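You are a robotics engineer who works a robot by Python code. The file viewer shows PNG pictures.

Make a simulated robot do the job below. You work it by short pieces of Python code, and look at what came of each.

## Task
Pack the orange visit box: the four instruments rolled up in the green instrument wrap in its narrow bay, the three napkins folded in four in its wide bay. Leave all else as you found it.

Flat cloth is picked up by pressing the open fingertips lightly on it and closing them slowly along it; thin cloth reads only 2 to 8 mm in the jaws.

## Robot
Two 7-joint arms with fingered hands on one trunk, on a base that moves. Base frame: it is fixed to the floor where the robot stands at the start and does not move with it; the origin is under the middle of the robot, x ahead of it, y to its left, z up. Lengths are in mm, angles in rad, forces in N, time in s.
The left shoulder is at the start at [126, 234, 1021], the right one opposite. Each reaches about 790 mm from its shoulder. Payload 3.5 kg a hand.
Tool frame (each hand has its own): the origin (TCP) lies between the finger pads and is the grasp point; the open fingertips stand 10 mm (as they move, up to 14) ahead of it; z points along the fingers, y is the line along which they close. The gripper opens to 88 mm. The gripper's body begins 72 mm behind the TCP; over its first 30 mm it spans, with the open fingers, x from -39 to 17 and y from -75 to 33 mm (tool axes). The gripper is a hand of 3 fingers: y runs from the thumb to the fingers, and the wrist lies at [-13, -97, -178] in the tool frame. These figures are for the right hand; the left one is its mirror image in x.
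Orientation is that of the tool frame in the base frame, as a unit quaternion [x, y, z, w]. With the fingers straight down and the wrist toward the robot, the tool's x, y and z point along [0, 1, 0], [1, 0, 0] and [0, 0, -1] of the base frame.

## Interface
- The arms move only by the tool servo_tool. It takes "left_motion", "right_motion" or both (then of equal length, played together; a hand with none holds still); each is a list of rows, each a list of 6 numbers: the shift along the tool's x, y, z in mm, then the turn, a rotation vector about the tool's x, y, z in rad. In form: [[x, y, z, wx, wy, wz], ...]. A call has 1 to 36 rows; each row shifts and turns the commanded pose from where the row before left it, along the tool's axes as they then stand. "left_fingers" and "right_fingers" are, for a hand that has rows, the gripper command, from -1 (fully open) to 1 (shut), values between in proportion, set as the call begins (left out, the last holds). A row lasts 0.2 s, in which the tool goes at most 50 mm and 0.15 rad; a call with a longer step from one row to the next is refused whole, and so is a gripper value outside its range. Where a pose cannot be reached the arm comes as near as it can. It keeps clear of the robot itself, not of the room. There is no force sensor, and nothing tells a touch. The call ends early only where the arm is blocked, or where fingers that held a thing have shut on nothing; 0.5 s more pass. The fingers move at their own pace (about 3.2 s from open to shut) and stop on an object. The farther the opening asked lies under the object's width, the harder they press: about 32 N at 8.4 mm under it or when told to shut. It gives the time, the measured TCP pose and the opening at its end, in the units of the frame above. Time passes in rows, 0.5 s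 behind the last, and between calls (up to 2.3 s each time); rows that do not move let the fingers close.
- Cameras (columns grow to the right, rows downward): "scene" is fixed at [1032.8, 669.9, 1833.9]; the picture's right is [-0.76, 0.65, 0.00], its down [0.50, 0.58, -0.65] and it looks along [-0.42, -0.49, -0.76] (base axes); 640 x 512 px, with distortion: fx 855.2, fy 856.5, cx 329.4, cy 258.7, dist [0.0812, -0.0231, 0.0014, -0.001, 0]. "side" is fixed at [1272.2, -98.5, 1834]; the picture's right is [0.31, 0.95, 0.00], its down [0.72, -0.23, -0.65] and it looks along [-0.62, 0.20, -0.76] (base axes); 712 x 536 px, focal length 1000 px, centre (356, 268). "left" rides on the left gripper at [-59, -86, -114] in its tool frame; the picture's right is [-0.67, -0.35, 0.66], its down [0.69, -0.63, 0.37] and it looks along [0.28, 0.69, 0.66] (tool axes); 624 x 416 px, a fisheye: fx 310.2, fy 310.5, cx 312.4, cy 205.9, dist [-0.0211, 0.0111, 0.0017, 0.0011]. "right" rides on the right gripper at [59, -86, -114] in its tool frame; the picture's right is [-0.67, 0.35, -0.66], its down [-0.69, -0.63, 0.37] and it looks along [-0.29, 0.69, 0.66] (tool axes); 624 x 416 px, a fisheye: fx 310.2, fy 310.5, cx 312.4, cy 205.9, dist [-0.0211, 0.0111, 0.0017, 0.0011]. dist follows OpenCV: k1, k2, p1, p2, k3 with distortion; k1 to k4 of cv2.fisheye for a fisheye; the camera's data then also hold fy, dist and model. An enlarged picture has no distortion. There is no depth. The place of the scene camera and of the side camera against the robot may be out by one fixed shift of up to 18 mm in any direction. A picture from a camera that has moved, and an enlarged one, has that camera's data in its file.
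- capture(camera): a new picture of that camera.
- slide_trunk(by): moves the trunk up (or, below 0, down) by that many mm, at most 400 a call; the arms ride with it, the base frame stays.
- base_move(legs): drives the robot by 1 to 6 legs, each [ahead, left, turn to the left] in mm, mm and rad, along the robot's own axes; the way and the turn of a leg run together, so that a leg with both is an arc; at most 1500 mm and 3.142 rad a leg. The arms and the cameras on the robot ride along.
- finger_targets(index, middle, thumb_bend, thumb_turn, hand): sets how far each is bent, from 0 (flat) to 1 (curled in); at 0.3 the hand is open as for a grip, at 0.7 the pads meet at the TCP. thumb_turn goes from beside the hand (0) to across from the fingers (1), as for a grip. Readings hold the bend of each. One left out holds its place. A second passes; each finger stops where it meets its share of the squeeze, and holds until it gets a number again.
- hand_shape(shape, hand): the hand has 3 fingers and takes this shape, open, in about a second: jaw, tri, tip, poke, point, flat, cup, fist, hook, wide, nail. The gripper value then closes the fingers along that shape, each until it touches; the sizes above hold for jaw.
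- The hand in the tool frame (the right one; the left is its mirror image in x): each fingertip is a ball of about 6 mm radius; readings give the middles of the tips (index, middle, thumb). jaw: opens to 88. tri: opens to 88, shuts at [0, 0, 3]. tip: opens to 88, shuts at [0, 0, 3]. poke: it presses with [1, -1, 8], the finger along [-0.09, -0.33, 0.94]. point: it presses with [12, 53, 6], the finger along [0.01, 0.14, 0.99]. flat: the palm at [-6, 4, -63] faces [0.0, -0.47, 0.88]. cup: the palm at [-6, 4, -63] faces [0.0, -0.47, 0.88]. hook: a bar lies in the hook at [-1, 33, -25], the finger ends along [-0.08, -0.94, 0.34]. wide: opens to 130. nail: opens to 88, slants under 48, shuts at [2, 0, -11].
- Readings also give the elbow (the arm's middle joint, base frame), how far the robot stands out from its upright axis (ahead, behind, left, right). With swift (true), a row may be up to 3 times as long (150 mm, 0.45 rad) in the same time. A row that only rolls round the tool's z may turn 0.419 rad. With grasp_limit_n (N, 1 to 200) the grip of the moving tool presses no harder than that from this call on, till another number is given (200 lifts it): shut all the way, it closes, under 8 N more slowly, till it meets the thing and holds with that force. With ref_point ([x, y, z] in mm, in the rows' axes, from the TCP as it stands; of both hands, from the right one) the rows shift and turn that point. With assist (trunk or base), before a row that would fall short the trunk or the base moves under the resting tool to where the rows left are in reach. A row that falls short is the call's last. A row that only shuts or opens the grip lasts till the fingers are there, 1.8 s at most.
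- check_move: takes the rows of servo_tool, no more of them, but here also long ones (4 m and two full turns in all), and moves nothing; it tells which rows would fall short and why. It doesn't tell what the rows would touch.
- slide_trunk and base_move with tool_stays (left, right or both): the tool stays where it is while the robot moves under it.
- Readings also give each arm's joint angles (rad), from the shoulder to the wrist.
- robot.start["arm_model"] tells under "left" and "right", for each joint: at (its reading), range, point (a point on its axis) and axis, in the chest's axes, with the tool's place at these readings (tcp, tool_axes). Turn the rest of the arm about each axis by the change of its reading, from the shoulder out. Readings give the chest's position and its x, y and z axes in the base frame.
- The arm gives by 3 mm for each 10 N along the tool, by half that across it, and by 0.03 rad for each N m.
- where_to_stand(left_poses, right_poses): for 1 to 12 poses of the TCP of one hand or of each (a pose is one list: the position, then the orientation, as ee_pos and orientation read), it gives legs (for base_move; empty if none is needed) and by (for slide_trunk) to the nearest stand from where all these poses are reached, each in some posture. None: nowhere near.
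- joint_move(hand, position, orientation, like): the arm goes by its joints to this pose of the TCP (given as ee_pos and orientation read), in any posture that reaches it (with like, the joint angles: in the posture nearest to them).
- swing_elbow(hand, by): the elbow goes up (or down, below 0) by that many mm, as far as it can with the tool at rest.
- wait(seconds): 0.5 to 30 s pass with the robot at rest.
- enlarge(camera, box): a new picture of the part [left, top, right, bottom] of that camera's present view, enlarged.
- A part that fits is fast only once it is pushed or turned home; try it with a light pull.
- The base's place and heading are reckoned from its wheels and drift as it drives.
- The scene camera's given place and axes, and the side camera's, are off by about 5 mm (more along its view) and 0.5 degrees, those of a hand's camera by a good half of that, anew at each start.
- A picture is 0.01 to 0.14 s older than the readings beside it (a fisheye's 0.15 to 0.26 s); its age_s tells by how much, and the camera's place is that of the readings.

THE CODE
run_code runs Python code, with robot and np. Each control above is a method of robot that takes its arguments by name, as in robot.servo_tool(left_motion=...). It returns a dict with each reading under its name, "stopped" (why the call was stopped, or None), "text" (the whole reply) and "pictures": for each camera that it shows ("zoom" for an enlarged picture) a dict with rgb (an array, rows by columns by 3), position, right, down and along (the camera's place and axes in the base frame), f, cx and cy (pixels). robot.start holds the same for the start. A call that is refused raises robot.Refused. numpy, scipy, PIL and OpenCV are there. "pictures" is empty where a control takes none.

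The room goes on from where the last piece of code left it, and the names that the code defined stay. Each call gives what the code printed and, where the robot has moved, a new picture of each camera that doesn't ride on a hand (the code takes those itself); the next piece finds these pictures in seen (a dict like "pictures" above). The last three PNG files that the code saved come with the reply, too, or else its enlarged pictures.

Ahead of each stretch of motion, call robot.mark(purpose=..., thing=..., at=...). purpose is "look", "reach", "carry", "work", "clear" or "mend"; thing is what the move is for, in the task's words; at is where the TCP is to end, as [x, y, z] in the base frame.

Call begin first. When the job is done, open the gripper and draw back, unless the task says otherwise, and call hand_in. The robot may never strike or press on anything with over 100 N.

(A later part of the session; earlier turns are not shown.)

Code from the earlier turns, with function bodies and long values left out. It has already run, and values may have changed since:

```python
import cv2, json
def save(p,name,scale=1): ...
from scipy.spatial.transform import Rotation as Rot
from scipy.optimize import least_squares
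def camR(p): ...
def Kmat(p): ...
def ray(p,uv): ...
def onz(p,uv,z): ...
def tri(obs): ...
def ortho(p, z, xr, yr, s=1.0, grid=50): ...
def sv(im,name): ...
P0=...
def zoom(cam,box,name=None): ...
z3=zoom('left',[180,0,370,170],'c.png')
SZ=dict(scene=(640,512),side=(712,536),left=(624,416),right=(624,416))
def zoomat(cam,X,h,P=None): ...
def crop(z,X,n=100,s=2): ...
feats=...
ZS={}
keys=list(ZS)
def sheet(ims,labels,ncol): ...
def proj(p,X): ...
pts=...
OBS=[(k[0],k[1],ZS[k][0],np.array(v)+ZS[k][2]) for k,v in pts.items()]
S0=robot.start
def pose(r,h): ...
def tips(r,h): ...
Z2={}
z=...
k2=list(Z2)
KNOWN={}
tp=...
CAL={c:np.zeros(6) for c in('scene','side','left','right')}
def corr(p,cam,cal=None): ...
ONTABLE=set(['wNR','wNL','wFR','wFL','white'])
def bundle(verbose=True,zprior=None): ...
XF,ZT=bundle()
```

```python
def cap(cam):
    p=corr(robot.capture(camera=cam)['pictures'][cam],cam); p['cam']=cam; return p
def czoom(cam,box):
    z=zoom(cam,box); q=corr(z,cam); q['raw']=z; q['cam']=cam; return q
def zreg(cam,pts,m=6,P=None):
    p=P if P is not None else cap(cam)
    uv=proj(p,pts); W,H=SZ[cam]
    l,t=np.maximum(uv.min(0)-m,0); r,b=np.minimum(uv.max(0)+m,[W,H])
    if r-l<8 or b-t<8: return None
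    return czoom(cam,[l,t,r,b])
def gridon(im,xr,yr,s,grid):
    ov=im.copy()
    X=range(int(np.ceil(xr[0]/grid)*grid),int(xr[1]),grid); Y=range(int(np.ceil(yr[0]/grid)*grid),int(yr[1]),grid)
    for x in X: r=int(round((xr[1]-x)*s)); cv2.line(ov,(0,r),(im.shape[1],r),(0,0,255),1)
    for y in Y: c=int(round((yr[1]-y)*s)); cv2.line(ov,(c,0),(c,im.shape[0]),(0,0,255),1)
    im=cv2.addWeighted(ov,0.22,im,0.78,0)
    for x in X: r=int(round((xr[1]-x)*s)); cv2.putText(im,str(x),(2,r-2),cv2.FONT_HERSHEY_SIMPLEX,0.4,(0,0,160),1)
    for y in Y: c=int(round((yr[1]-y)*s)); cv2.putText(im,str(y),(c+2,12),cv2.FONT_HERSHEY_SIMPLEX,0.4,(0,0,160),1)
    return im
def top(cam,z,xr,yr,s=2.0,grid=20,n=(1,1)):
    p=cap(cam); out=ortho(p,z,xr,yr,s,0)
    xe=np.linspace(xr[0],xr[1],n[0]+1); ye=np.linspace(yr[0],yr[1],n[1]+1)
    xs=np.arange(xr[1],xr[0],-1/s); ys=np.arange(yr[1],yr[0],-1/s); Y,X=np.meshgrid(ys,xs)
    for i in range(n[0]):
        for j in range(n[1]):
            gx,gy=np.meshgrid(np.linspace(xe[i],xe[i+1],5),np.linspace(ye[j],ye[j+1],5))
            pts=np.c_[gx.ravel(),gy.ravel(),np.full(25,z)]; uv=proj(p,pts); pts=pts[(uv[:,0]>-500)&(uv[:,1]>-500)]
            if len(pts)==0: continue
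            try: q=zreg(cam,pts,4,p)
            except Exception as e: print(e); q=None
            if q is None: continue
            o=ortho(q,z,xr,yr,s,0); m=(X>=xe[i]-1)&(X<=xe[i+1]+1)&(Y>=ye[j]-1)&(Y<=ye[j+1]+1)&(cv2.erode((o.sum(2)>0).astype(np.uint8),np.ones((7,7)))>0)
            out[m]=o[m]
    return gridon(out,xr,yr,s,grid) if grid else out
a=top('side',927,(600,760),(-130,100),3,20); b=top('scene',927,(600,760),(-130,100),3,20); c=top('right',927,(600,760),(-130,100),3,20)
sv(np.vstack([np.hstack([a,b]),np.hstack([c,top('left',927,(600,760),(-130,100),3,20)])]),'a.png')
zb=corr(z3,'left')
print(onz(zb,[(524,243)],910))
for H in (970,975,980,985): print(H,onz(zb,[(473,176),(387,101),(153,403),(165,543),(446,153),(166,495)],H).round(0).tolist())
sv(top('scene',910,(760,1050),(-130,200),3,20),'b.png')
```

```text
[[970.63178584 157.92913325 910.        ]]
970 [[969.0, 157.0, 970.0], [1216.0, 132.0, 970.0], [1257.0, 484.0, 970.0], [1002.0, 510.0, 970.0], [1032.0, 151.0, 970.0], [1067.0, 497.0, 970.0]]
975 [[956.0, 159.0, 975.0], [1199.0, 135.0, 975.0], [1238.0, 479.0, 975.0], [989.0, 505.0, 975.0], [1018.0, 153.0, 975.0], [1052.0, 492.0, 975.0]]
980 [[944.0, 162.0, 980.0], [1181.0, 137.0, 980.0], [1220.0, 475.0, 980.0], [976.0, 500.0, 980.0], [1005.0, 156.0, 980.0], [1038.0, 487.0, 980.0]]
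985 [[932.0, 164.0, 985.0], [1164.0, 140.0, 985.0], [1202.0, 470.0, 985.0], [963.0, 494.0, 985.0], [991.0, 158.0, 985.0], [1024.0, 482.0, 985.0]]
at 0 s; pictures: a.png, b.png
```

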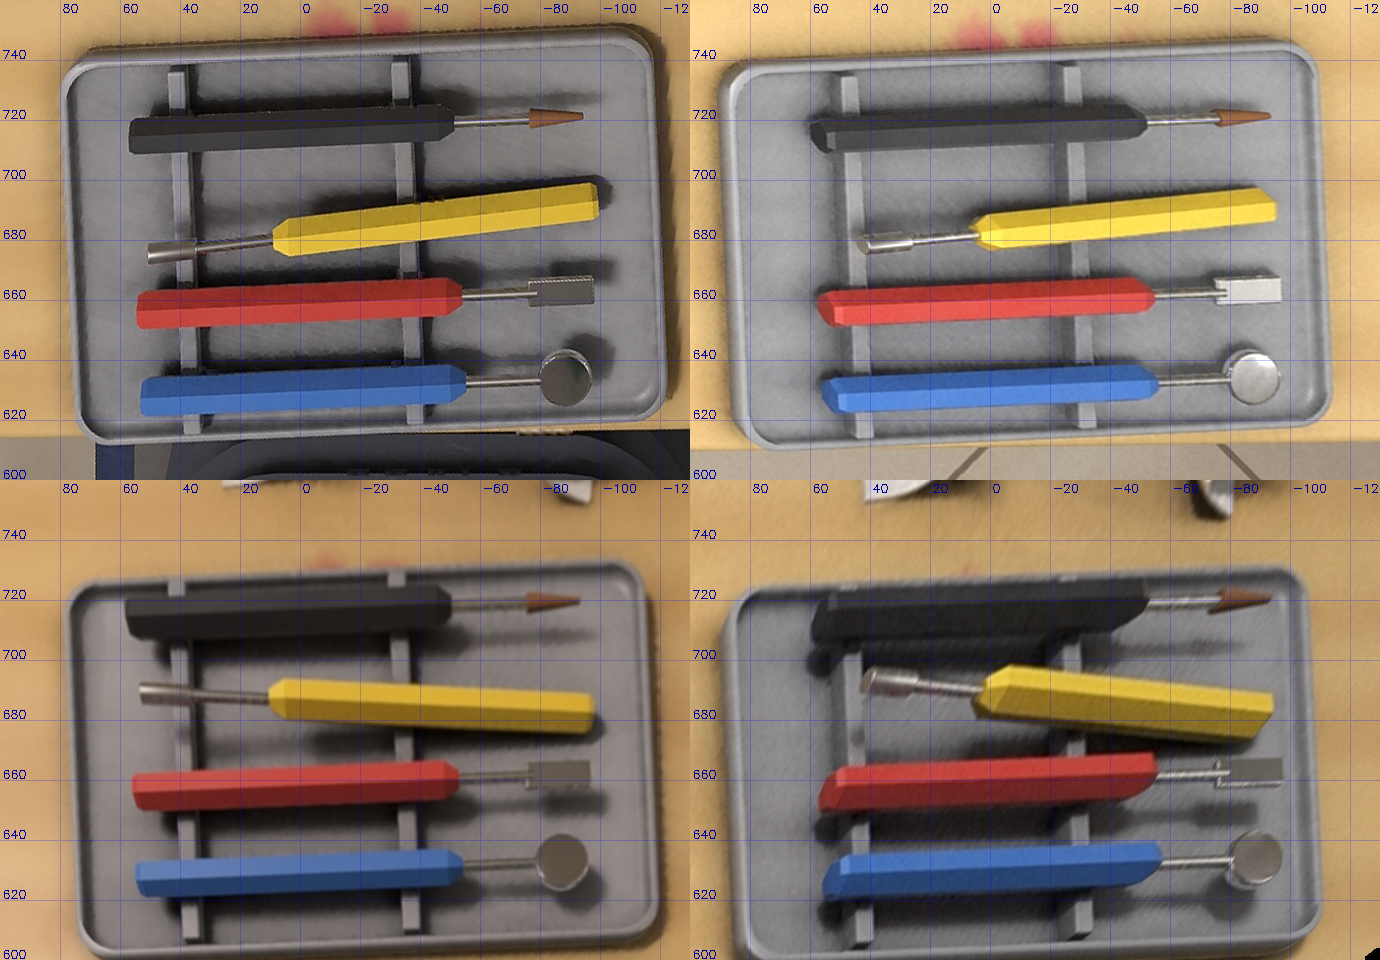

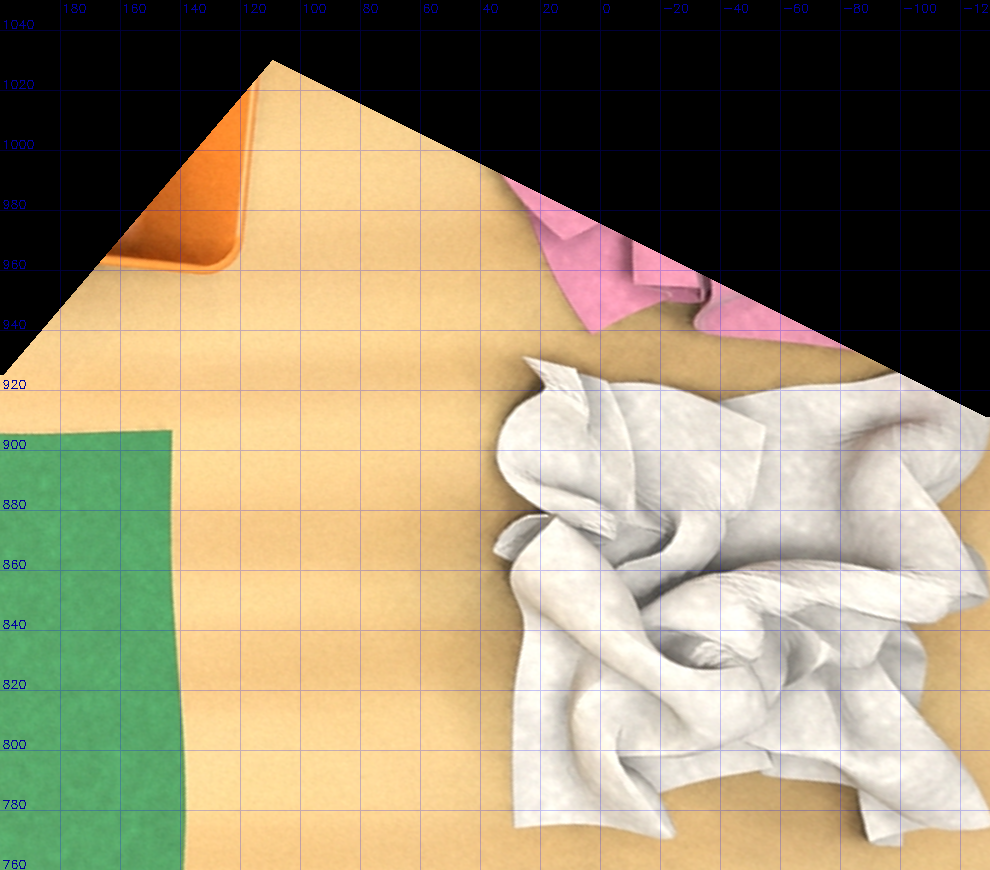

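```python
AM=robot.start['arm_model']
R0=np.array([[0,1,0],[1,0,0],[0,0,-1.]]).T
def Rz(a): return Rot.from_rotvec([0,0,a]).as_matrix()
def Ry(a): return Rot.from_rotvec([0,a,0]).as_matrix()
def Rx(a): return Rot.from_rotvec([a,0,0]).as_matrix()
D=np.pi/180
def ori(yaw=0,pitch=0,roll=0):
    # deg; pitch>0: fingers point back to the robot; roll>0: fingers point to +y (wrist to the right)
    return Rz(yaw*D)@Ry(pitch*D)@Rx(roll*D)@R0
def quat(Rm): return Rot.from_matrix(Rm).as_quat().tolist()
def P7(p,Rm): return [float(v) for v in p]+quat(Rm)
print(ori(0,30)[:,2],ori(0,0,30)[:,2])
def fk(h,q,full=False):
    m=AM[h]; Rm=np.eye(3); t=np.zeros(3); pts=[];ax=[]
    for i in range(7):
        a=np.array(m['axis'][i]); a=a/np.linalg.norm(a); p=np.array(m['point'][i])
        pts.append(Rm@p+t); ax.append(Rm@a)
        Ri=Rot.from_rotvec(a*(q[i]-m['at'][i])).as_matrix()
        t=Rm@(p-Ri@p)+t; Rm=Rm@Ri
    T=Rm@np.array(m['tcp'])+t; A=Rm@np.array(m['tool_axes']).T
    return (T,A,np.array(pts),np.array(ax)) if full else (T,A)
def chest(r): return np.array(r['chest position'],float),np.array(r['chest axes'],float).T
c,C=chest(S0)
for h in('left','right'):
    T,A,pts,ax=fk(h,S0[h+'_joint angles'],True); print(h,(c+C@T).round(1),(C@A).round(2).tolist()); print((c+pts@C.T).round(0).tolist())
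for name,kw in dict(
 tray=dict(right_poses=[P7((630,0,927),ori()),P7((717,0,927),ori()),P7((690,287,925),ori())]),
 roll=dict(right_poses=[P7((690,240,925),ori(0,-35)),P7((690,240,925),ori(0,55)),P7((850,240,925),ori(0,55))],left_poses=[P7((690,330,925),ori(0,-35)),P7((690,330,925),ori(0,55)),P7((850,330,925),ori(0,55))]),
 box=dict(right_poses=[P7((1140,250,930),ori(0,0))],left_poses=[P7((1140,400,930),ori(0,0))]),
 purple=dict(right_poses=[P7((1120,-90,920),ori(0,0))],left_poses=[P7((1120,40,920),ori(0,0))])).items():
    print(name,robot.where_to_stand(**kw)['text'])
```

```text
[-0.5        0.        -0.8660254] [ 0.         0.5       -0.8660254]
left [ 458.6  315.2 1097.5] [[-0.0, 1.0, 0.0], [1.0, 0.0, -0.0], [-0.0, 0.0, -1.0]]
[[101.0, 173.0, 1009.0], [126.0, 234.0, 1021.0], [145.0, 320.0, 1044.0], [207.0, 510.0, 1115.0], [265.0, 466.0, 1177.0], [361.0, 328.0, 1275.0], [394.0, 328.0, 1231.0]]
right [ 541.1 -106.9 1115.8] [[-0.0, 1.0, 0.0], [1.0, 0.0, 0.0], [0.0, 0.0, -1.0]]
[[101.0, -173.0, 1009.0], [124.0, -230.0, 1037.0], [181.0, -279.0, 1086.0], [329.0, -369.0, 1210.0], [379.0, -297.0, 1248.0], [444.0, -120.0, 1293.0], [477.0, -120.0, 1250.0]]
tray legs: [[150.0, 150.0, 0.0]]
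by: 0.0
roll legs: [[450.0, 450.0, 0.0], [0.0, 0.0, -0.262]]
by: 200.0
box legs: [[525.0, 300.0, 0.0]]
by: 100.0
purple legs: [[525.0, 0.0, 0.0]]
by: 100.0
at 0 s; pictures: scene, side
```

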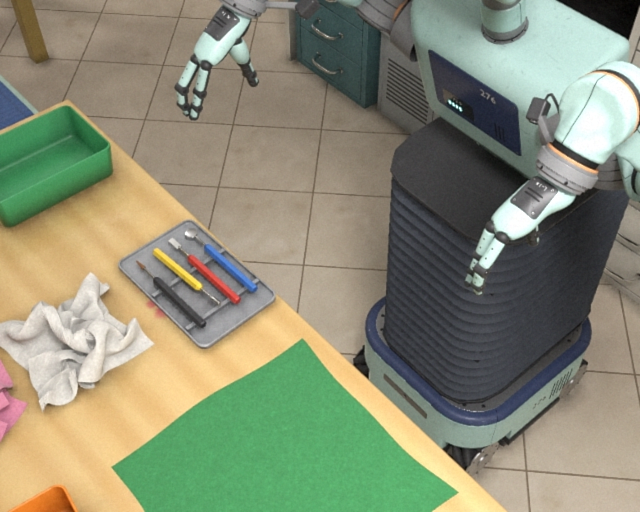

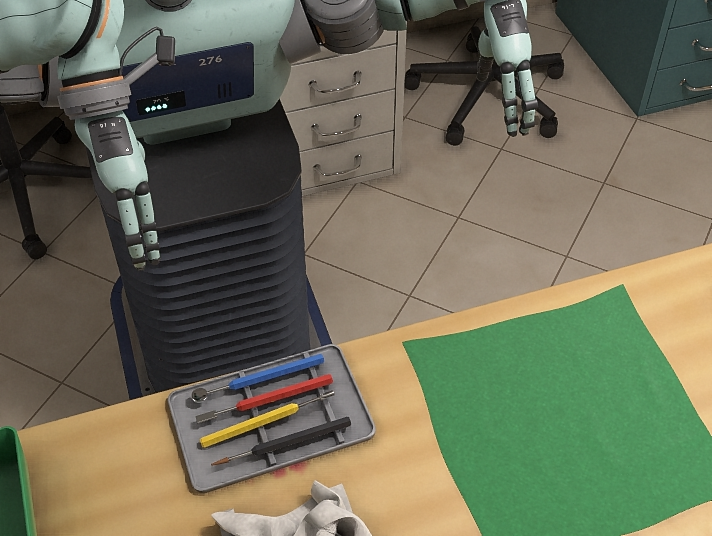

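```python
za=czoom('scene',[330,270,610,500]); save(za,'a.png',1.5)
zl=cap('left'); zr=cap('right')
# table edge (top), lower shelf edge
print('edge',onz(zl,[(375/2,768/2),(620/2,567/2),(1000/2,190/2)],910).round(0), onz(zr,[(10/2,100/2),(430/2,540/2),(778/2,795/2)],910).round(0))
for z in (200,300,400,500,600):
    print(z,onz(zl,[(800/2,690/2),(1000/2,520/2),(1200/2,280/2)],z).round(0).tolist(),onz(zr,[(20/2,300/2),(200/2,540/2),(400/2,715/2)],z).round(0).tolist())
print('foot',onz(zl,[(812/2,720/2),(1225/2,318/2)],0).round(0),onz(zr,[(372/2,715/2)],0).round(0))
zs=cap('scene'); zd=cap('side')
for z in (60,150,200,250,300): print(z,onz(zs,[(368,345),(400,385),(445,418),(470,465),(358,362),(368,320),(480,430),(590,335)],z).round(0)[:,:2].tolist())
print(tri([(zs,(392,160)),(zd,(108,212))]))
```

```text
edge [[593. 805. 910.]
 [594. 444. 910.]
 [597. 105. 910.]] [[ 597.  280.  910.]
 [ 609. -121.  910.]
 [ 606. -478.  910.]]
200 [[641.0, 657.0, 200.0], [651.0, 217.0, 200.0], [667.0, -341.0, 200.0]] [[689.0, 565.0, 200.0], [655.0, 32.0, 200.0], [639.0, -404.0, 200.0]]
300 [[616.0, 618.0, 300.0], [624.0, 221.0, 300.0], [638.0, -282.0, 300.0]] [[667.0, 505.0, 300.0], [636.0, 24.0, 300.0], [621.0, -369.0, 300.0]]
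400 [[590.0, 578.0, 400.0], [597.0, 225.0, 400.0], [610.0, -222.0, 400.0]] [[645.0, 446.0, 400.0], [617.0, 16.0, 400.0], [604.0, -335.0, 400.0]]
500 [[564.0, 539.0, 500.0], [571.0, 229.0, 500.0], [582.0, -163.0, 500.0]] [[622.0, 386.0, 500.0], [598.0, 8.0, 500.0], [587.0, -300.0, 500.0]]
600 [[538.0, 499.0, 600.0], [544.0, 233.0, 600.0], [553.0, -104.0, 600.0]] [[600.0, 326.0, 600.0], [579.0, 1.0, 600.0], [569.0, -266.0, 600.0]]
foot [[ 623.  746.    0.]
 [ 631. -424.    0.]] [[ 639. -422.    0.]]
60 [[143.0, -206.0], [163.0, -70.0], [145.0, 64.0], [187.0, 183.0], [196.0, -184.0], [91.0, -263.0], [105.0, 138.0], [-304.0, 133.0]]
150 [[188.0, -162.0], [206.0, -32.0], [189.0, 94.0], [230.0, 208.0], [238.0, -141.0], [138.0, -216.0], [152.0, 165.0], [-237.0, 160.0]]
200 [[212.0, -137.0], [231.0, -12.0], [214.0, 111.0], [253.0, 221.0], [261.0, -117.0], [164.0, -190.0], [178.0, 180.0], [-199.0, 175.0]]
250 [[237.0, -113.0], [255.0, 9.0], [239.0, 128.0], [277.0, 235.0], [284.0, -94.0], [191.0, -164.0], [203.0, 194.0], [-162.0, 190.0]]
300 [[262.0, -88.0], [279.0, 30.0], [263.0, 145.0], [300.0, 248.0], [308.0, -70.0], [217.0, -138.0], [229.0, 209.0], [-124.0, 205.0]]
(array([ 168.47454534, -145.23355745,  758.89287081]), [9.8, 9.8])
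at 0 s; pictures: a.png
```

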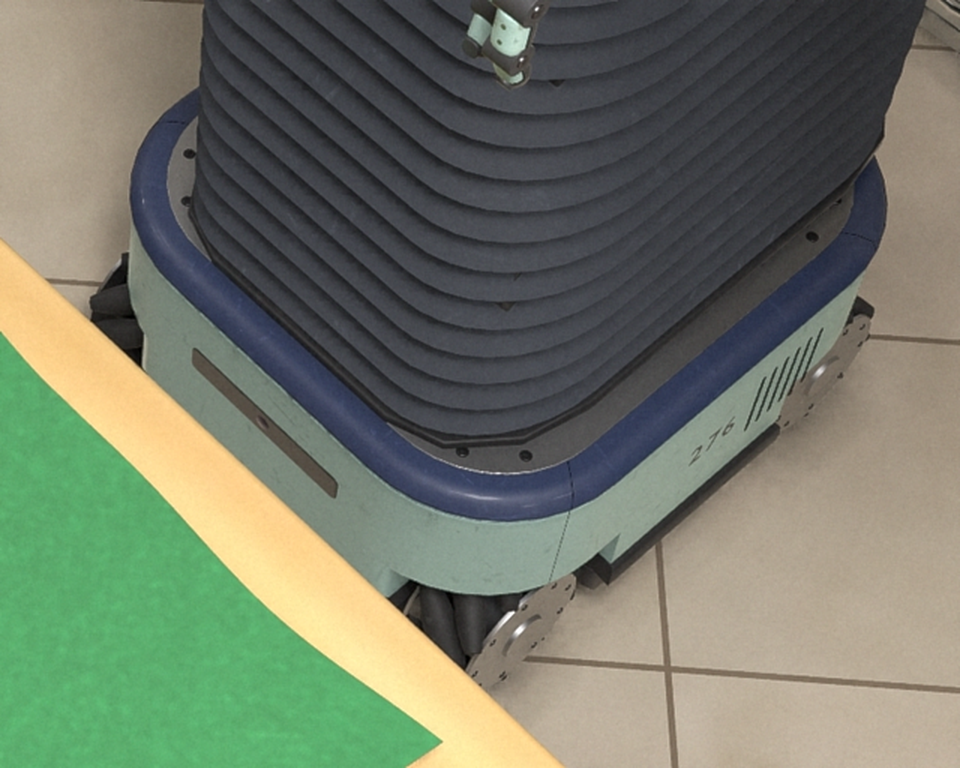

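```python
from scipy.interpolate import PchipInterpolator
from scipy.spatial.transform import Slerp
ST=S0
def upd(r):
    global ST
    if 'left_ee_pos' in r: ST=r
    return r
def cur(h): return pose(ST,h)
def ypr(Rm):
    a=Rot.from_matrix(Rm@R0.T).as_euler('ZYX')/D; return a.round(1).tolist()
def status(r=None):
    r=r or ST
    for h in('left','right'):
        p,Rm=pose(r,h); print(h,p.round(1).tolist(),ypr(Rm),'w',r[h+'_width'],'bend',list(r[h+'_bend']),'elb',list(r[h+'_elbow']))
    print('t',r['time_s'],'stopped',r['stopped'],'base',r['robot x, y, heading'],'chest',r['chest position'])
def torows(p0,Ra,poses):
    rows=[]
    for p,Rb in poses:
        rows.append([float(v) for v in np.r_[Ra.T@(p-p0),Rot.from_matrix(Ra.T@Rb).as_rotvec()]]); p0,Ra=p,Rb
    return rows
def plan(W,start,v=40,w=0.12,ease=True):
    # W: hand -> list of (p,R); v: mm per row, a number or one per segment
    hs=list(W); n=len(W[hs[0]]); V=np.broadcast_to(v,(n,)).astype(float)
    P={h:np.array([start[h][0]]+[np.array(x[0],float) for x in W[h]]) for h in hs}
    Q={h:Rot.from_matrix(np.array([start[h][1]]+[x[1] for x in W[h]])) for h in hs}
    dur=np.array([max(max(np.linalg.norm(P[h][i+1]-P[h][i])/V[i],(Q[h][i].inv()*Q[h][i+1]).magnitude()/w,0.3) for h in hs) for i in range(n)])
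    T=np.r_[0,np.cumsum(dur)]; N=int(np.ceil(T[-1]+(1 if ease and T[-1]>2 else 0)))
    while True:
        wt=np.ones(N)
        if ease and N>=4: wt[0]=wt[-1]=0.5
        s=np.minimum(np.cumsum(wt)/wt.sum()*T[-1],T[-1])
        out={}
        for h in hs:
            pp=PchipInterpolator(T,P[h])(s) if n>1 else P[h][0]+np.outer(s/T[-1],P[h][1]-P[h][0])
            out[h]=list(zip(pp,Slerp(T,Q[h])(s).as_matrix()))
        rows={h:torows(*start[h],out[h]) for h in hs}
        if all(np.linalg.norm(r[:3])<49 and np.linalg.norm(r[3:])<0.148 for h in hs for r in rows[h]): return out,rows
        N+=1
CMD={}
def check(W,v=40,w=0.12,start=None):
    st=start or {h:cur(h) for h in W}
    rows={h+'_motion':torows(*cur(h),[(np.array(p,float),Rm) for p,Rm in W[h]]) for h in W}
    r=robot.check_move(**rows); return r['text']
def stand_test(b,**kw):
    k={h:[P7(np.array(p)-np.r_[b,0],Rm) for p,Rm in v] for h,v in kw.items()}
    return robot.where_to_stand(**k)['text'].replace('\n',' ')
def two(x,z,dy,pitch,y0=287,yaw=12,tilt=14):
    return ((x,y0+dy,z),Ry(pitch*D)@ori(-yaw,0,-tilt)),((x,y0-dy,z),Ry(pitch*D)@ori(yaw,0,tilt))
for b in ((150,287),(200,287),(250,287),(300,287)):
    pl=[two(640,920,75,0),two(750,925,75,30),two(725,925,42,-35),two(725,930,42,55)]
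    print(b,stand_test(b,left_poses=[x[0] for x in pl],right_poses=[x[1] for x in pl]+[((630,0,927),ori()),((717,0,927),ori()),((680,287,925),ori())]))
```

```text
(150, 287) legs: [[75.0, 0.0, 0.0]] by: 0.0
(200, 287) legs: [[75.0, 75.0, 0.0]] by: 100.0
(250, 287) legs: [] by: 100.0
(300, 287) legs: [[-75.0, 0.0, 0.0]] by: 0.0
at 0 s; pictures: scene, side
```

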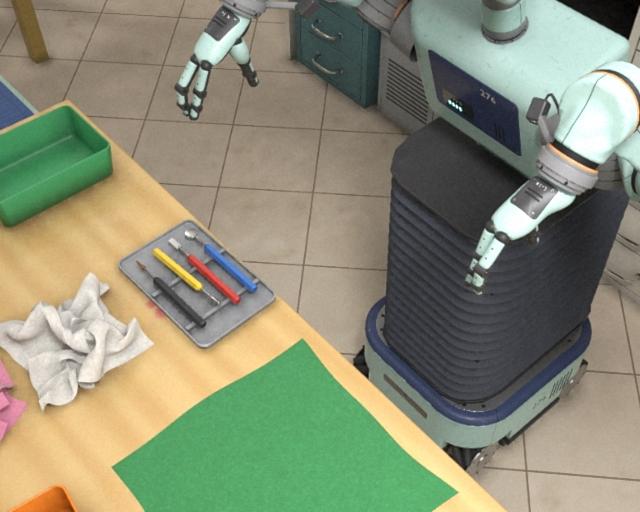

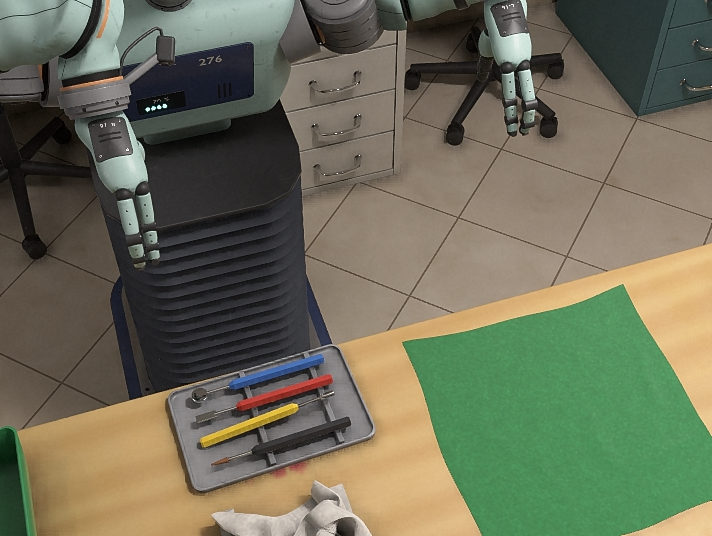

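```python
def ik(h,p,Rm,q0,ch,it=60):
    c,C=ch; pt=C.T@(np.array(p,float)-c); Rt=C.T@Rm; q=np.array(q0,float); rg=np.array(AM[h]['range']); mid=rg.mean(1); half=(rg[:,1]-rg[:,0])/2
    for _ in range(it):
        T,A,pts,ax=fk(h,q,True); e=np.r_[(pt-T)/300,Rot.from_matrix(Rt@A.T).as_rotvec()]
        J=np.vstack([np.cross(ax,T-pts).T/300,ax.T]); Ji=J.T@np.linalg.inv(J@J.T+1e-3*np.eye(6))
        u=(q-mid)/half; g=-0.15*u**7
        dq=Ji@e+(np.eye(7)-Ji@J)@g; dq*=min(1,0.3/ (np.abs(dq).max()+1e-9)); q=np.clip(q+dq,rg[:,0],rg[:,1])
    T,A,pts,ax=fk(h,q,True)
    return q,np.linalg.norm(pt-T),c+C@pts[3]
def iktrack(h,poses,ch=None,q0=None):
    ch=ch or chest(ST); q=np.array(ST[h+'_joint angles'] if q0 is None else q0)
    for p,Rm in poses:
        q,e,el=ik(h,p,Rm,q,ch); print(h,np.round(p).tolist(),ypr(Rm),q.round(2).tolist(),'err',round(e,1),'elb',el.round(0).tolist())
    return q
b=np.array([240,287,100]); ch=(c+b,C)
pl=[two(640,920,75,0),two(750,925,75,30),two(725,925,42,-35),two(725,930,42,10),two(725,930,42,55)]
RR=[((630,0,927),ori()),((717,0,927),ori()),((680,287,925),ori())]+[x[1] for x in pl]; LL=[x[0] for x in pl]
iktrack('right',RR,ch); iktrack('left',LL,ch)
sh=lambda Ls:[(np.array(p)-b,Rm) for p,Rm in Ls]
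print(check(dict(right=sh(RR[:3]))))
print(check(dict(right=sh(RR[3:]),left=sh(LL))))
```

```text
right [630, 0, 927] [0.0, 0.0, 0.0] [1.26, 2.06, -1.16, 2.51, -2.56, 1.08, -2.0] err 93.1 elb [372.0, -230.0, 1227.0]
right [717, 0, 927] [0.0, 0.0, 0.0] [1.29, 1.75, -1.08, 2.41, -2.5, 1.22, -2.21] err 0.0 elb [450.0, -233.0, 1176.0]
right [680, 287, 925] [0.0, 0.0, 0.0] [2.36, 0.63, -1.89, 2.23, -2.44, 1.46, -1.33] err 0.0 elb [633.0, 49.0, 1274.0]
right [640, 212, 920] [12.0, 0.0, 14.0] [1.98, 1.18, -1.75, 2.51, -2.81, 1.32, -1.49] err 41.5 elb [598.0, -126.0, 1201.0]
right [750, 212, 925] [13.8, 29.3, 20.8] [1.93, 1.07, -1.62, 1.83, -1.65, 1.13, -2.38] err 0.0 elb [620.0, -100.0, 1187.0]
right [725, 245, 925] [14.5, -34.1, 5.7] [2.93, -0.4, -2.57, 2.45, -2.86, 1.52, 0.33] err 36.3 elb [466.0, 317.0, 1254.0]
right [725, 245, 930] [12.2, 9.8, 16.1] [2.23, 1.03, -1.93, 2.16, -2.17, 0.85, -1.65] err 0.0 elb [612.0, -74.0, 1250.0]
right [725, 245, 930] [20.3, 53.2, 30.5] [1.83, 0.87, -1.49, 1.52, -1.45, 1.54, -2.64] err 0.0 elb [648.0, -56.0, 1148.0]
left [640, 362, 920] [-12.0, 0.0, -14.0] [1.16, 0.99, -0.86, 2.51, 1.37, -1.91, 2.14] err 27.8 elb [576.0, 715.0, 1018.0]
left [750, 362, 925] [-13.8, 29.3, -20.8] [1.44, 0.94, -0.93, 1.82, 2.0, -1.69, 1.61] err 0.0 elb [618.0, 681.0, 1070.0]
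left [725, 329, 925] [-14.5, -34.1, -5.7] [0.95, 0.77, -0.95, 2.45, 0.38, -1.72, 1.77] err 0.0 elb [551.0, 679.0, 935.0]
left [725, 329, 930] [-12.2, 9.8, -16.1] [1.31, 0.85, -0.82, 2.15, 1.58, -1.8, 1.87] err 0.0 elb [612.0, 672.0, 1028.0]
left [725, 329, 930] [-20.3, 53.2, -30.5] [1.52, 0.77, -1.01, 1.51, 2.45, -1.92, 1.7] err 0.0 elb [643.0, 631.0, 1067.0]
right hand would fall short: row 1, 2 (row 1: joint 4, 5 at its end (1 is at the shoulder); short by 116.0 mm and 0.0 rad; another posture of the arm reaches the last pose; with assist the robot looks for a place from which the rows are in reach)
right fingertips at the last pose, as now bent (base frame): [[488.0, 4.0, 824.0], [489.0, -10.0, 823.0], [389.0, -1.0, 825.0]]
left hand would fall short: row 1 (row 1: joint 4 at its end (1 is at the shoulder); short by 161.0 mm and 0.14 rad; another posture of the arm reaches the last pose; with assist the robot looks for a place from which the rows are in reach)
right hand would fall short: row 1, 3, 4 (row 1: joint 4, 5 at its end (1 is at the shoulder); short by 61.0 mm and 0.052 rad; another posture of the arm reaches the last pose; with assist the robot looks for a place from which the rows are in reach)
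left fingertips at the last pose, as now bent (base frame): [[510.0, 26.0, 792.0], [509.0, 39.0, 787.0], [455.0, 52.0, 871.0]]
right fingertips at the last pose, as now bent (base frame): [[511.0, -27.0, 793.0], [509.0, -40.0, 787.0], [455.0, -53.0, 871.0]]
at 0 s; pictures: scene, side
```

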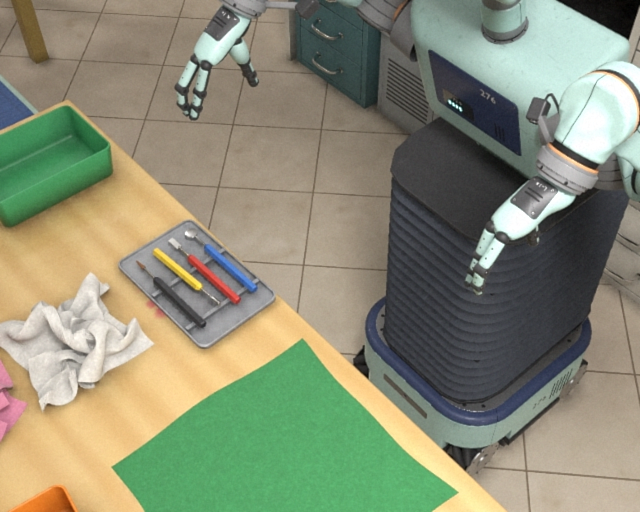

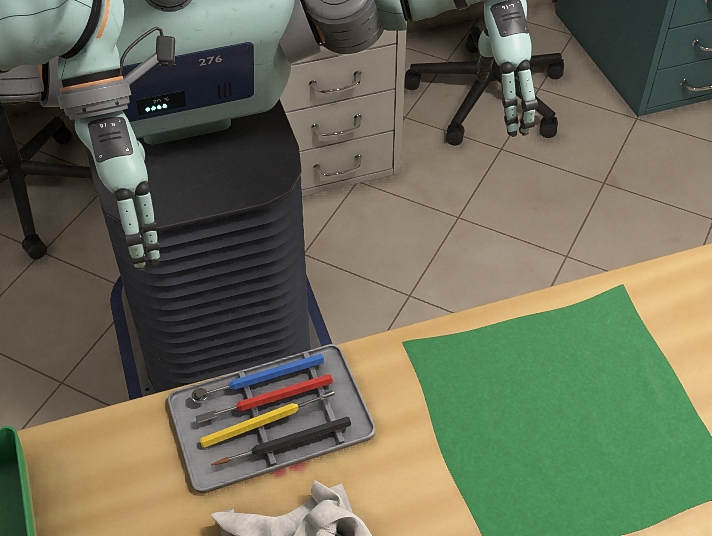

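```python
def margin(h,poses,ch,q0):
    q=np.array(q0); rg=np.array(AM[h]['range']); out=[]
    for p,Rm in poses:
        q,e,el=ik(h,p,Rm,q,ch,40); m=np.minimum(q-rg[:,0],rg[:,1]-q)
        out.append((int(e),round(float(q[3]),1),int(m.argmin()+1),round(float(m.min()),1),int(el[2])))
    return out
for bx in (100,150,190):
  for bz,bow in ((100,0),(200,0),(200,-8),(300,-12)):
    ch=(c+np.array([bx,260,bz]),Ry(bow*D)@C)
    print(bx,bz,bow,margin('right',RR,ch,S0['right_joint angles']))
```

```text
100 100 0 [(0, 2.2, 4, 0.3, 1189), (0, 1.9, 5, 0.6, 1196), (0, 1.7, 5, 0.6, 1232), (0, 2.1, 5, 0.4, 1202), (0, 1.0, 7, 0.1, 1148), (68, 2.0, 3, 0.0, 1285), (83, 1.5, 3, 0.0, 1306), (15, 0.1, 4, 0.1, 1102)]
100 200 0 [(0, 2.1, 5, 0.1, 1233), (0, 1.8, 5, 0.3, 1241), (0, 1.6, 5, 0.4, 1276), (0, 2.0, 5, 0.1, 1221), (0, 0.9, 7, 0.0, 1189), (75, 1.8, 3, 0.0, 1303), (61, 1.4, 3, 0.0, 1335), (25, 0.1, 4, 0.1, 1152)]
100 200 -8 [(0, 2.1, 5, 0.1, 1237), (0, 1.8, 5, 0.3, 1245), (0, 1.6, 5, 0.4, 1280), (0, 2.0, 5, 0.1, 1223), (0, 0.8, 7, 0.0, 1191), (77, 1.8, 3, 0.0, 1302), (49, 1.4, 3, 0.0, 1334), (28, 0.1, 4, 0.1, 1151)]
100 300 -12 [(25, 1.9, 5, 0.0, 1273), (0, 1.6, 5, 0.1, 1272), (0, 1.4, 5, 0.3, 1307), (12, 1.7, 5, 0.0, 1235), (8, 0.3, 7, 0.0, 1219), (106, 1.5, 3, 0.0, 1314), (24, 1.2, 3, 0.0, 1342), (55, 0.0, 4, 0.0, 1199)]
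150 100 0 [(0, 2.4, 4, 0.1, 1189), (0, 2.1, 4, 0.4, 1191), (0, 1.9, 5, 0.5, 1244), (0, 2.3, 4, 0.3, 1204), (0, 1.3, 7, 0.3, 1167), (38, 2.1, 3, 0.0, 1297), (72, 1.7, 3, 0.0, 1331), (0, 0.8, 3, 0.1, 1198)]
150 200 0 [(8, 2.3, 5, 0.0, 1229), (0, 2.0, 5, 0.2, 1232), (0, 1.8, 5, 0.3, 1291), (7, 2.2, 5, 0.0, 1220), (0, 1.2, 7, 0.3, 1211), (110, 2.0, 3, 0.0, 1301), (0, 1.7, 3, 0.3, 1318), (3, 0.7, 7, 0.0, 1171)]
150 200 -8 [(11, 2.3, 5, 0.0, 1232), (0, 2.0, 5, 0.2, 1237), (0, 1.8, 5, 0.4, 1296), (8, 2.1, 5, 0.0, 1223), (0, 1.2, 7, 0.3, 1213), (107, 2.0, 3, 0.0, 1296), (0, 1.6, 3, 0.3, 1322), (3, 0.6, 7, 0.0, 1172)]
150 300 -12 [(52, 2.1, 5, 0.0, 1285), (7, 1.8, 5, 0.0, 1268), (0, 1.6, 5, 0.2, 1326), (39, 1.9, 5, 0.0, 1272), (0, 1.0, 7, 0.2, 1247), (136, 1.7, 3, 0.0, 1320), (0, 1.4, 3, 0.5, 1310), (18, 0.4, 7, 0.0, 1225)]
190 100 0 [(23, 2.5, 4, 0.0, 1191), (0, 2.2, 4, 0.3, 1185), (0, 2.0, 5, 0.5, 1252), (0, 2.4, 4, 0.1, 1206), (0, 1.6, 7, 0.5, 1180), (40, 2.3, 3, 0.0, 1290), (35, 1.9, 3, 0.0, 1343), (0, 1.2, 3, 0.1, 1242)]
190 200 0 [(27, 2.5, 5, 0.0, 1225), (0, 2.2, 5, 0.1, 1222), (0, 1.9, 5, 0.3, 1303), (27, 2.3, 5, 0.0, 1240), (0, 1.5, 7, 0.5, 1230), (97, 2.1, 2, 0.0, 1292), (0, 1.8, 3, 0.5, 1297), (0, 1.1, 7, 0.1, 1186)]
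190 200 -8 [(30, 2.5, 5, 0.0, 1229), (0, 2.1, 5, 0.1, 1227), (0, 1.9, 5, 0.3, 1308), (29, 2.3, 5, 0.0, 1245), (0, 1.5, 7, 0.5, 1233), (76, 2.1, 2, 0.0, 1296), (0, 1.8, 3, 0.5, 1301), (0, 1.0, 7, 0.1, 1188)]
190 300 -12 [(78, 2.3, 5, 0.0, 1302), (26, 1.9, 5, 0.0, 1274), (0, 1.7, 5, 0.2, 1339), (74, 2.1, 5, 0.0, 1353), (46, 1.2, 3, 0.0, 1352), (102, 1.8, 2, 0.0, 1323), (0, 1.6, 5, 0.3, 1296), (1, 0.7, 7, 0.0, 1218)]
at 0 s; pictures: none, as the robot has not moved
```

```python
robot.mark(purpose='reach',thing='instruments',at=[706,176,1213])
r=upd(robot.slide_trunk(by=100)); status()
r=upd(robot.base_move(legs=[[160,282,0]])); print(r['text'])
```

```text
left [464.0, 316.4, 1193.1] [-0.2, 0.1, 0.1] w 87.7 bend [0.3, 0.3, 0.3, 0.97] elb [183.0, 504.0, 1235.0]
right [546.7, -106.1, 1210.3] [-0.0, 0.2, -0.1] w 87.7 bend [0.3, 0.3, 0.3, 0.97] elb [288.0, -352.9, 1334.0]
t 1.8 stopped None base [0.0, -2.4, 0.005] chest [21.7, 0.9, 1131.8]
time_s: 4.6
left_ee_pos: [621.0, 599.7, 1193.9]
left_orientation: [0.708, 0.706, 0.001, -0.001]
left_width: 87.7
left_shape: jaw
left_bend: [0.3, 0.3, 0.3, 0.97]
left_fingertips: [[-5.0, 49.0, 1.7], [9.6, 49.4, 3.3], [0.7, -49.0, 0.4]]
left_joint angles: [1.585, 1.641, -0.714, 1.953, 2.232, -1.922, 1.379]
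left_elbow: [341.0, 787.0, 1235.0]
right_ee_pos: [703.2, 177.4, 1212.5]
right_orientation: [0.708, 0.706, -0.001, 0.0]
right_width: 87.7
right_shape: jaw
right_bend: [0.3, 0.3, 0.3, 0.97]
right_fingertips: [[4.4, 49.5, 2.3], [-8.7, 50.0, 2.7], [-0.4, -49.9, 0.9]]
right_joint angles: [2.307, 1.03, -1.531, 1.595, -2.011, 1.672, -2.574]
right_elbow: [445.0, -70.0, 1335.0]
trunk travel left (down, up): [-210.0, 245.0]
robot x, y, heading: [156.7, 283.9, 0.002]
stands out: [610.0, 250.0, 570.0, 420.0]
chest position: [179.1, 284.8, 1131.8]
chest axes: [[0.9868, -0.001, -0.162], [0.0008, 1.0, -0.0011], [0.162, 0.001, 0.9868]]
at 5 s; pictures: scene, side
```

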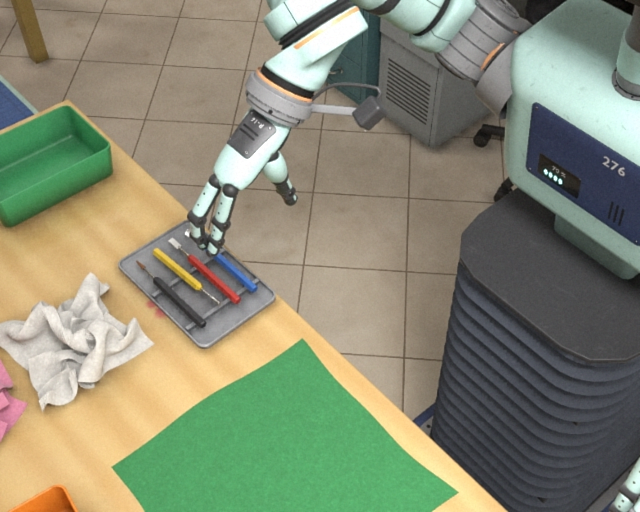

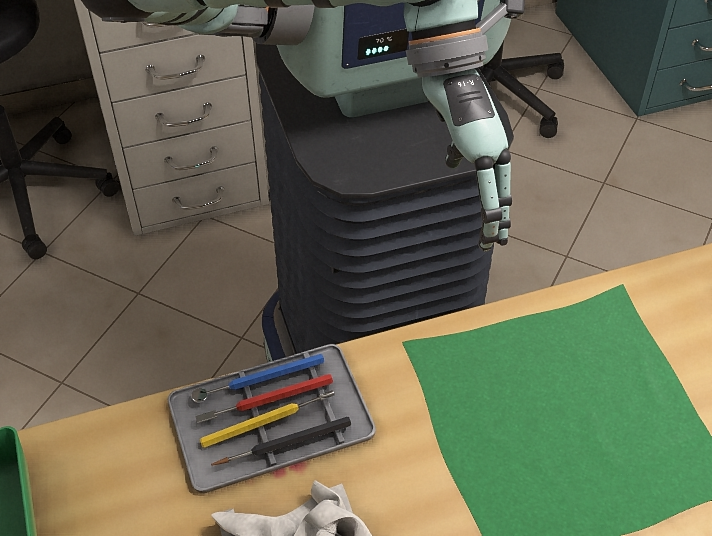

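```python
S1=ST
pl_=cap('left'); pr_=cap('right'); save(pl_,'a.png',1.6); save(pr_,'b.png',1.6)
Z3={}
for f in ('wNR','wNL','wFR','wFL','white','brush'):
    for cam,P in (('left',pl_),('right',pr_)):
        z=zoomat(cam,XF[f],40,P)
        if z is not None: Z3[f,cam]=(z,)+crop(corr(z,cam),XF[f],100,1)
for i in (0,1,2):
    for cam in('scene','side'):
        X=tips(ST,'right')[i]; z=zoomat(cam,X,50,cap(cam))
        if z is not None: Z3['right%d'%i,cam]=(z,)+crop(corr(z,cam),X,100,1)
k3=list(Z3); sv(sheet([Z3[k][1] for k in k3],k3,5),'c.png')
```

```text
at 5 s; pictures: a.png, b.png, c.png
```

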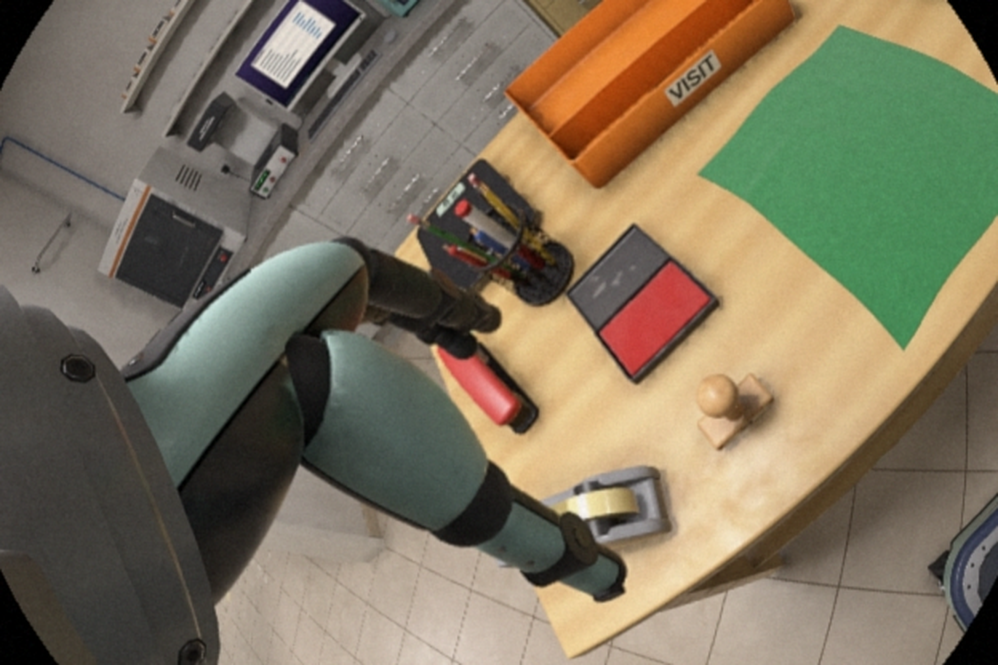

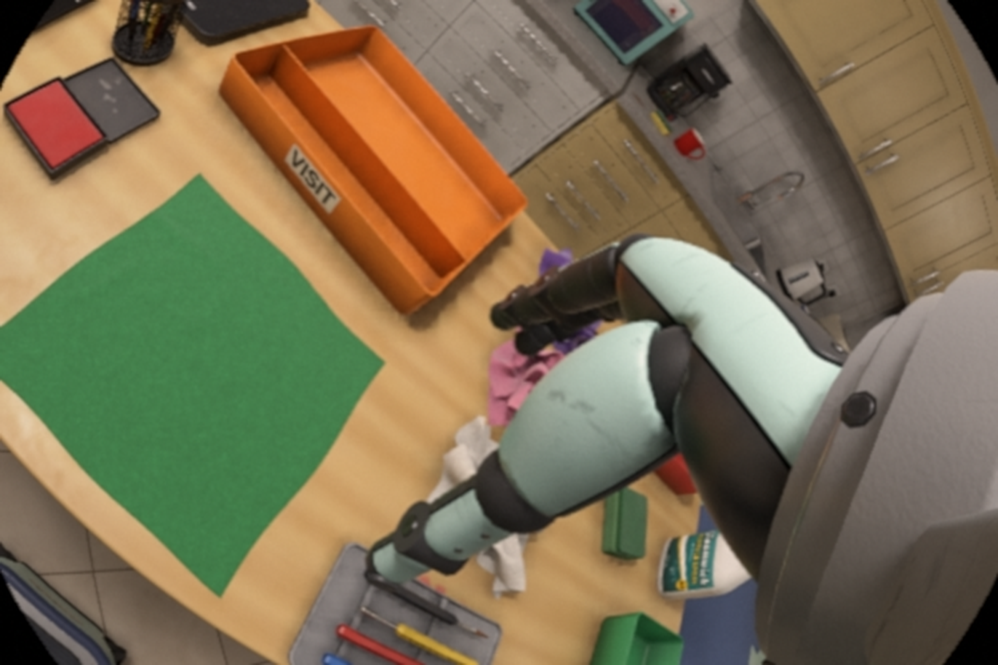

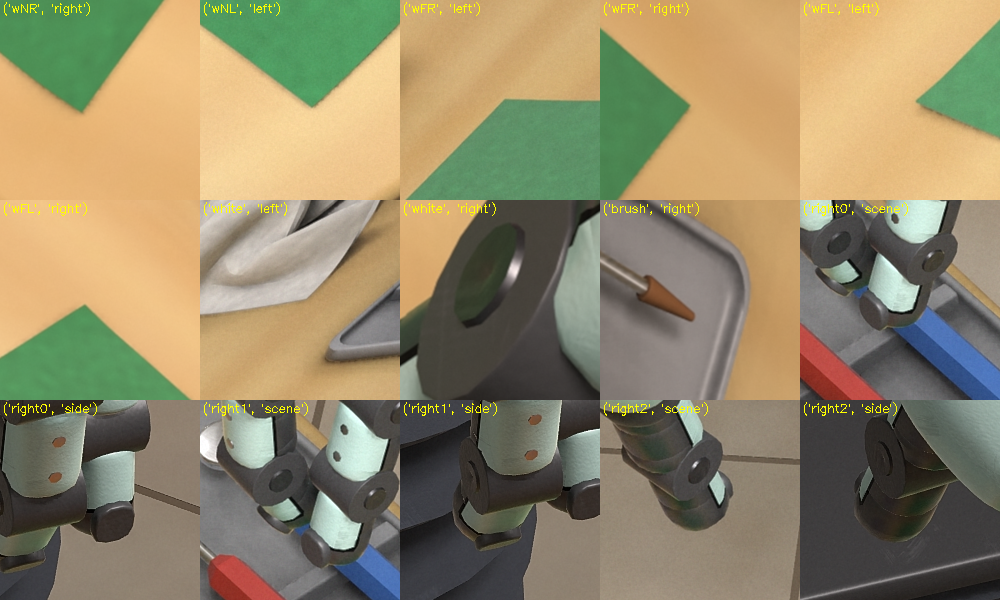

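```python
DR={0:np.zeros(3),1:np.zeros(3)}; DC={0:np.zeros(2),1:np.array([157.,284.])}; KS=1
def drift(k,dr=None):
    d=(DR if dr is None else dr)[k]; Rm=Rz(d[2]); c0=np.r_[DC[k],0]
    return Rm,c0-Rm@c0+np.r_[d[:2],0]
def corr(p,cam,cal=None,k=None,dr=None):
    c=(CAL if cal is None else cal)[cam]; q=dict(p); Rc=camR(p)
    pos=np.array(p['position'],float)+Rc@c[:3]; R2=Rc@Rot.from_rotvec(c[3:]).as_matrix()
    if cam in('left','right'):
        Rm,t=drift(KS if k is None else k,dr); pos=Rm@pos+t; R2=Rm@R2
    q['position']=pos; q['right'],q['down'],q['along']=R2.T
    return q
def rawpose(r,h): return np.array(r[h+'_ee_pos'],float),Rot.from_quat(r[h+'_orientation']).as_matrix()
def pose(r,h):
    p,A=rawpose(r,h); Rm,t=drift(KS); return Rm@p+t,Rm@A
def chest(r):
    Rm,t=drift(KS); return Rm@np.array(r['chest position'],float)+t,Rm@np.array(r['chest axes'],float).T
def rawtips(r,h):
    p,Rm=rawpose(r,h); return p+np.array(r[h+'_fingertips'])@Rm.T
OBS=[o+(0,) if len(o)==4 else o for o in OBS]
n3={('wNR','right'):(82,112.5),('wNL','left'):(113,107),('wFR','left'):(105,99),('wFR','right'):(90,105),('wFL','left'):(116,101),('wFL','right'):(85,104.5),('white','left'):(107,98.5),('brush','right'):(93,118)}
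for k,v in n3.items(): OBS.append((k[0],k[1],Z3[k][0],np.array(v)+Z3[k][2],1))
for i in range(3): KNOWN['right%d_1'%i]=rawtips(ST,'right')[i]
for k,v in {('right0','scene'):(97,104),('right0','side'):(108,112),('right1','scene'):(88,105),('right1','side'):(92,118),('right2','scene'):(95,103),('right2','side'):(93,110)}.items():
    OBS.append((k[0]+'_1',k[1],Z3[k][0],np.array(v)+Z3[k][2],1))
def bundle(verbose=True,zprior=None):
    names=sorted(set(o[0] for o in OBS if o[0] not in KNOWN)); X0=[]
    for n in names:
        ob=[(corr(o[2],o[1],k=o[4]),o[3]) for o in OBS if o[0]==n]
        X0.append(tri(ob)[0] if len(ob)>1 else onz(ob[0][0],ob[0][1],910)[0])
    cams=list(CAL); ks=[k for k in DR if k>0]; nk=3*len(ks); sc=np.array([1,1,1,.001,.001,.001])
    def unpack(x):
        cal={c:x[6*i:6*i+6]*sc for i,c in enumerate(cams)}
        dr={0:np.zeros(3)}; dr.update({k:x[28+3*i:31+3*i]*np.array([1,1,.001]) for i,k in enumerate(ks)})
        return cal,x[24:27],x[27],dr,dict(zip(names,x[28+nk:].reshape(-1,3)))
    rays=[camR(o[2]).T@ray(o[2],o[3])[0] for o in OBS]
    def f(x,det=False):
        cal,sh,zt,dr,X=unpack(x); r=[];Dd=[]
        for (n,cam,p,uv,k),rc in zip(OBS,rays):
            q=corr(p,cam,cal,k,dr)
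            if n in KNOWN: Rm,t=drift(k,dr); P=Rm@KNOWN[n]+t
            else: P=X[n]
            d=camR(q)@rc; d/=np.linalg.norm(d); v=P-q['position']; e=v-d*(d@v)
            r+=list(e/(1.5 if n in KNOWN else 0.6)); Dd.append((n,cam,k,round(float(np.linalg.norm(e)),1)))
        for c in cams:
            if c in('scene','side'): r+=list((camR(P0[c])@cal[c][:3]-sh)/5)+list(cal[c][3:]/0.007)
            else: r+=list(cal[c][:3]/2.0)+list(cal[c][3:]/0.004)
        r+=list(sh/12)
        for k in ks: r+=list(dr[k]/np.array([15,15,.03]))
        for n in names:
            if n in ONTABLE: r.append((X[n][2]-zt)/0.5)
        if zprior: r.append((zt-zprior[0])/zprior[1])
        return Dd if det else np.array(r)
    x0=np.r_[np.concatenate([CAL[c]/sc for c in cams]),0,0,0,910,np.concatenate([DR[k]/np.array([1,1,.001]) for k in ks]),np.ravel(X0)]
    s=least_squares(f,x0); cal,sh,zt,dr,X=unpack(s.x); CAL.update(cal); DR.update(dr)
    sd=np.sqrt(np.diag(np.linalg.inv(s.jac.T@s.jac)))
    if verbose:
        print('res',[d for d in f(s.x,True) if d[3]>0.9]); print('shift',sh.round(1),'zt',round(zt,1),'+-',sd[27].round(1),'drift',{k:v.round(4).tolist() for k,v in dr.items()})
        for c in cams: print(c,cal[c][:3].round(1),(cal[c][3:]*1000).round(1))
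        for i,n in enumerate(names): print(n,X[n].round(1),end='; ')
    return X,zt
XF,ZT=bundle()
zb2=czoom('right',[120,0,345,210]); save(zb2,'a.png',1.5)
sv(top('right',970,(930,1300),(90,560),2,20,(2,2)),'b.png')
sv(top('left',910,(590,1270),(400,850),1.2,50,(2,2)),'c.png')
```

```text
res [('left1_0', 'side', 0, 1.1), ('left2_0', 'scene', 0, 1.2), ('left2_0', 'side', 0, 1.0), ('right0_0', 'scene', 0, 1.7), ('right1_0', 'scene', 0, 2.3), ('right2_0', 'scene', 0, 1.2), ('right0_1', 'scene', 1, 1.1), ('right0_1', 'side', 1, 1.3), ('right1_1', 'side', 1, 1.4), ('right2_1', 'side', 1, 1.2)]
shift [-8.5 -5.4 -1.1] zt 910.7 +- 1.3 drift {0: [0.0, 0.0, 0.0], 1: [2.7771, -0.6584, 0.0005]}
scene [ 2.7 -6.7  8. ] [ 7.3  4.6 -1.5]
side [-8.4 -5.1  5.4] [-0.  -7.4  1.1]
left [-1.4  0.5  3.8] [-1.6 -1.7 -1.8]
right [ 2.6  1.1 -0.9] [ 5.7  4.4 -0.3]
brush [721.2 -93.9 925.9]; wFL [907.4 425.8 911.2]; wFR [907.2 144.1 910.4]; wNL [622.5 429.4 910.8]; wNR [623.1 147.9 910.6]; white [774.5  29.7 910.3];
at 5 s; pictures: a.png, b.png, c.png
```

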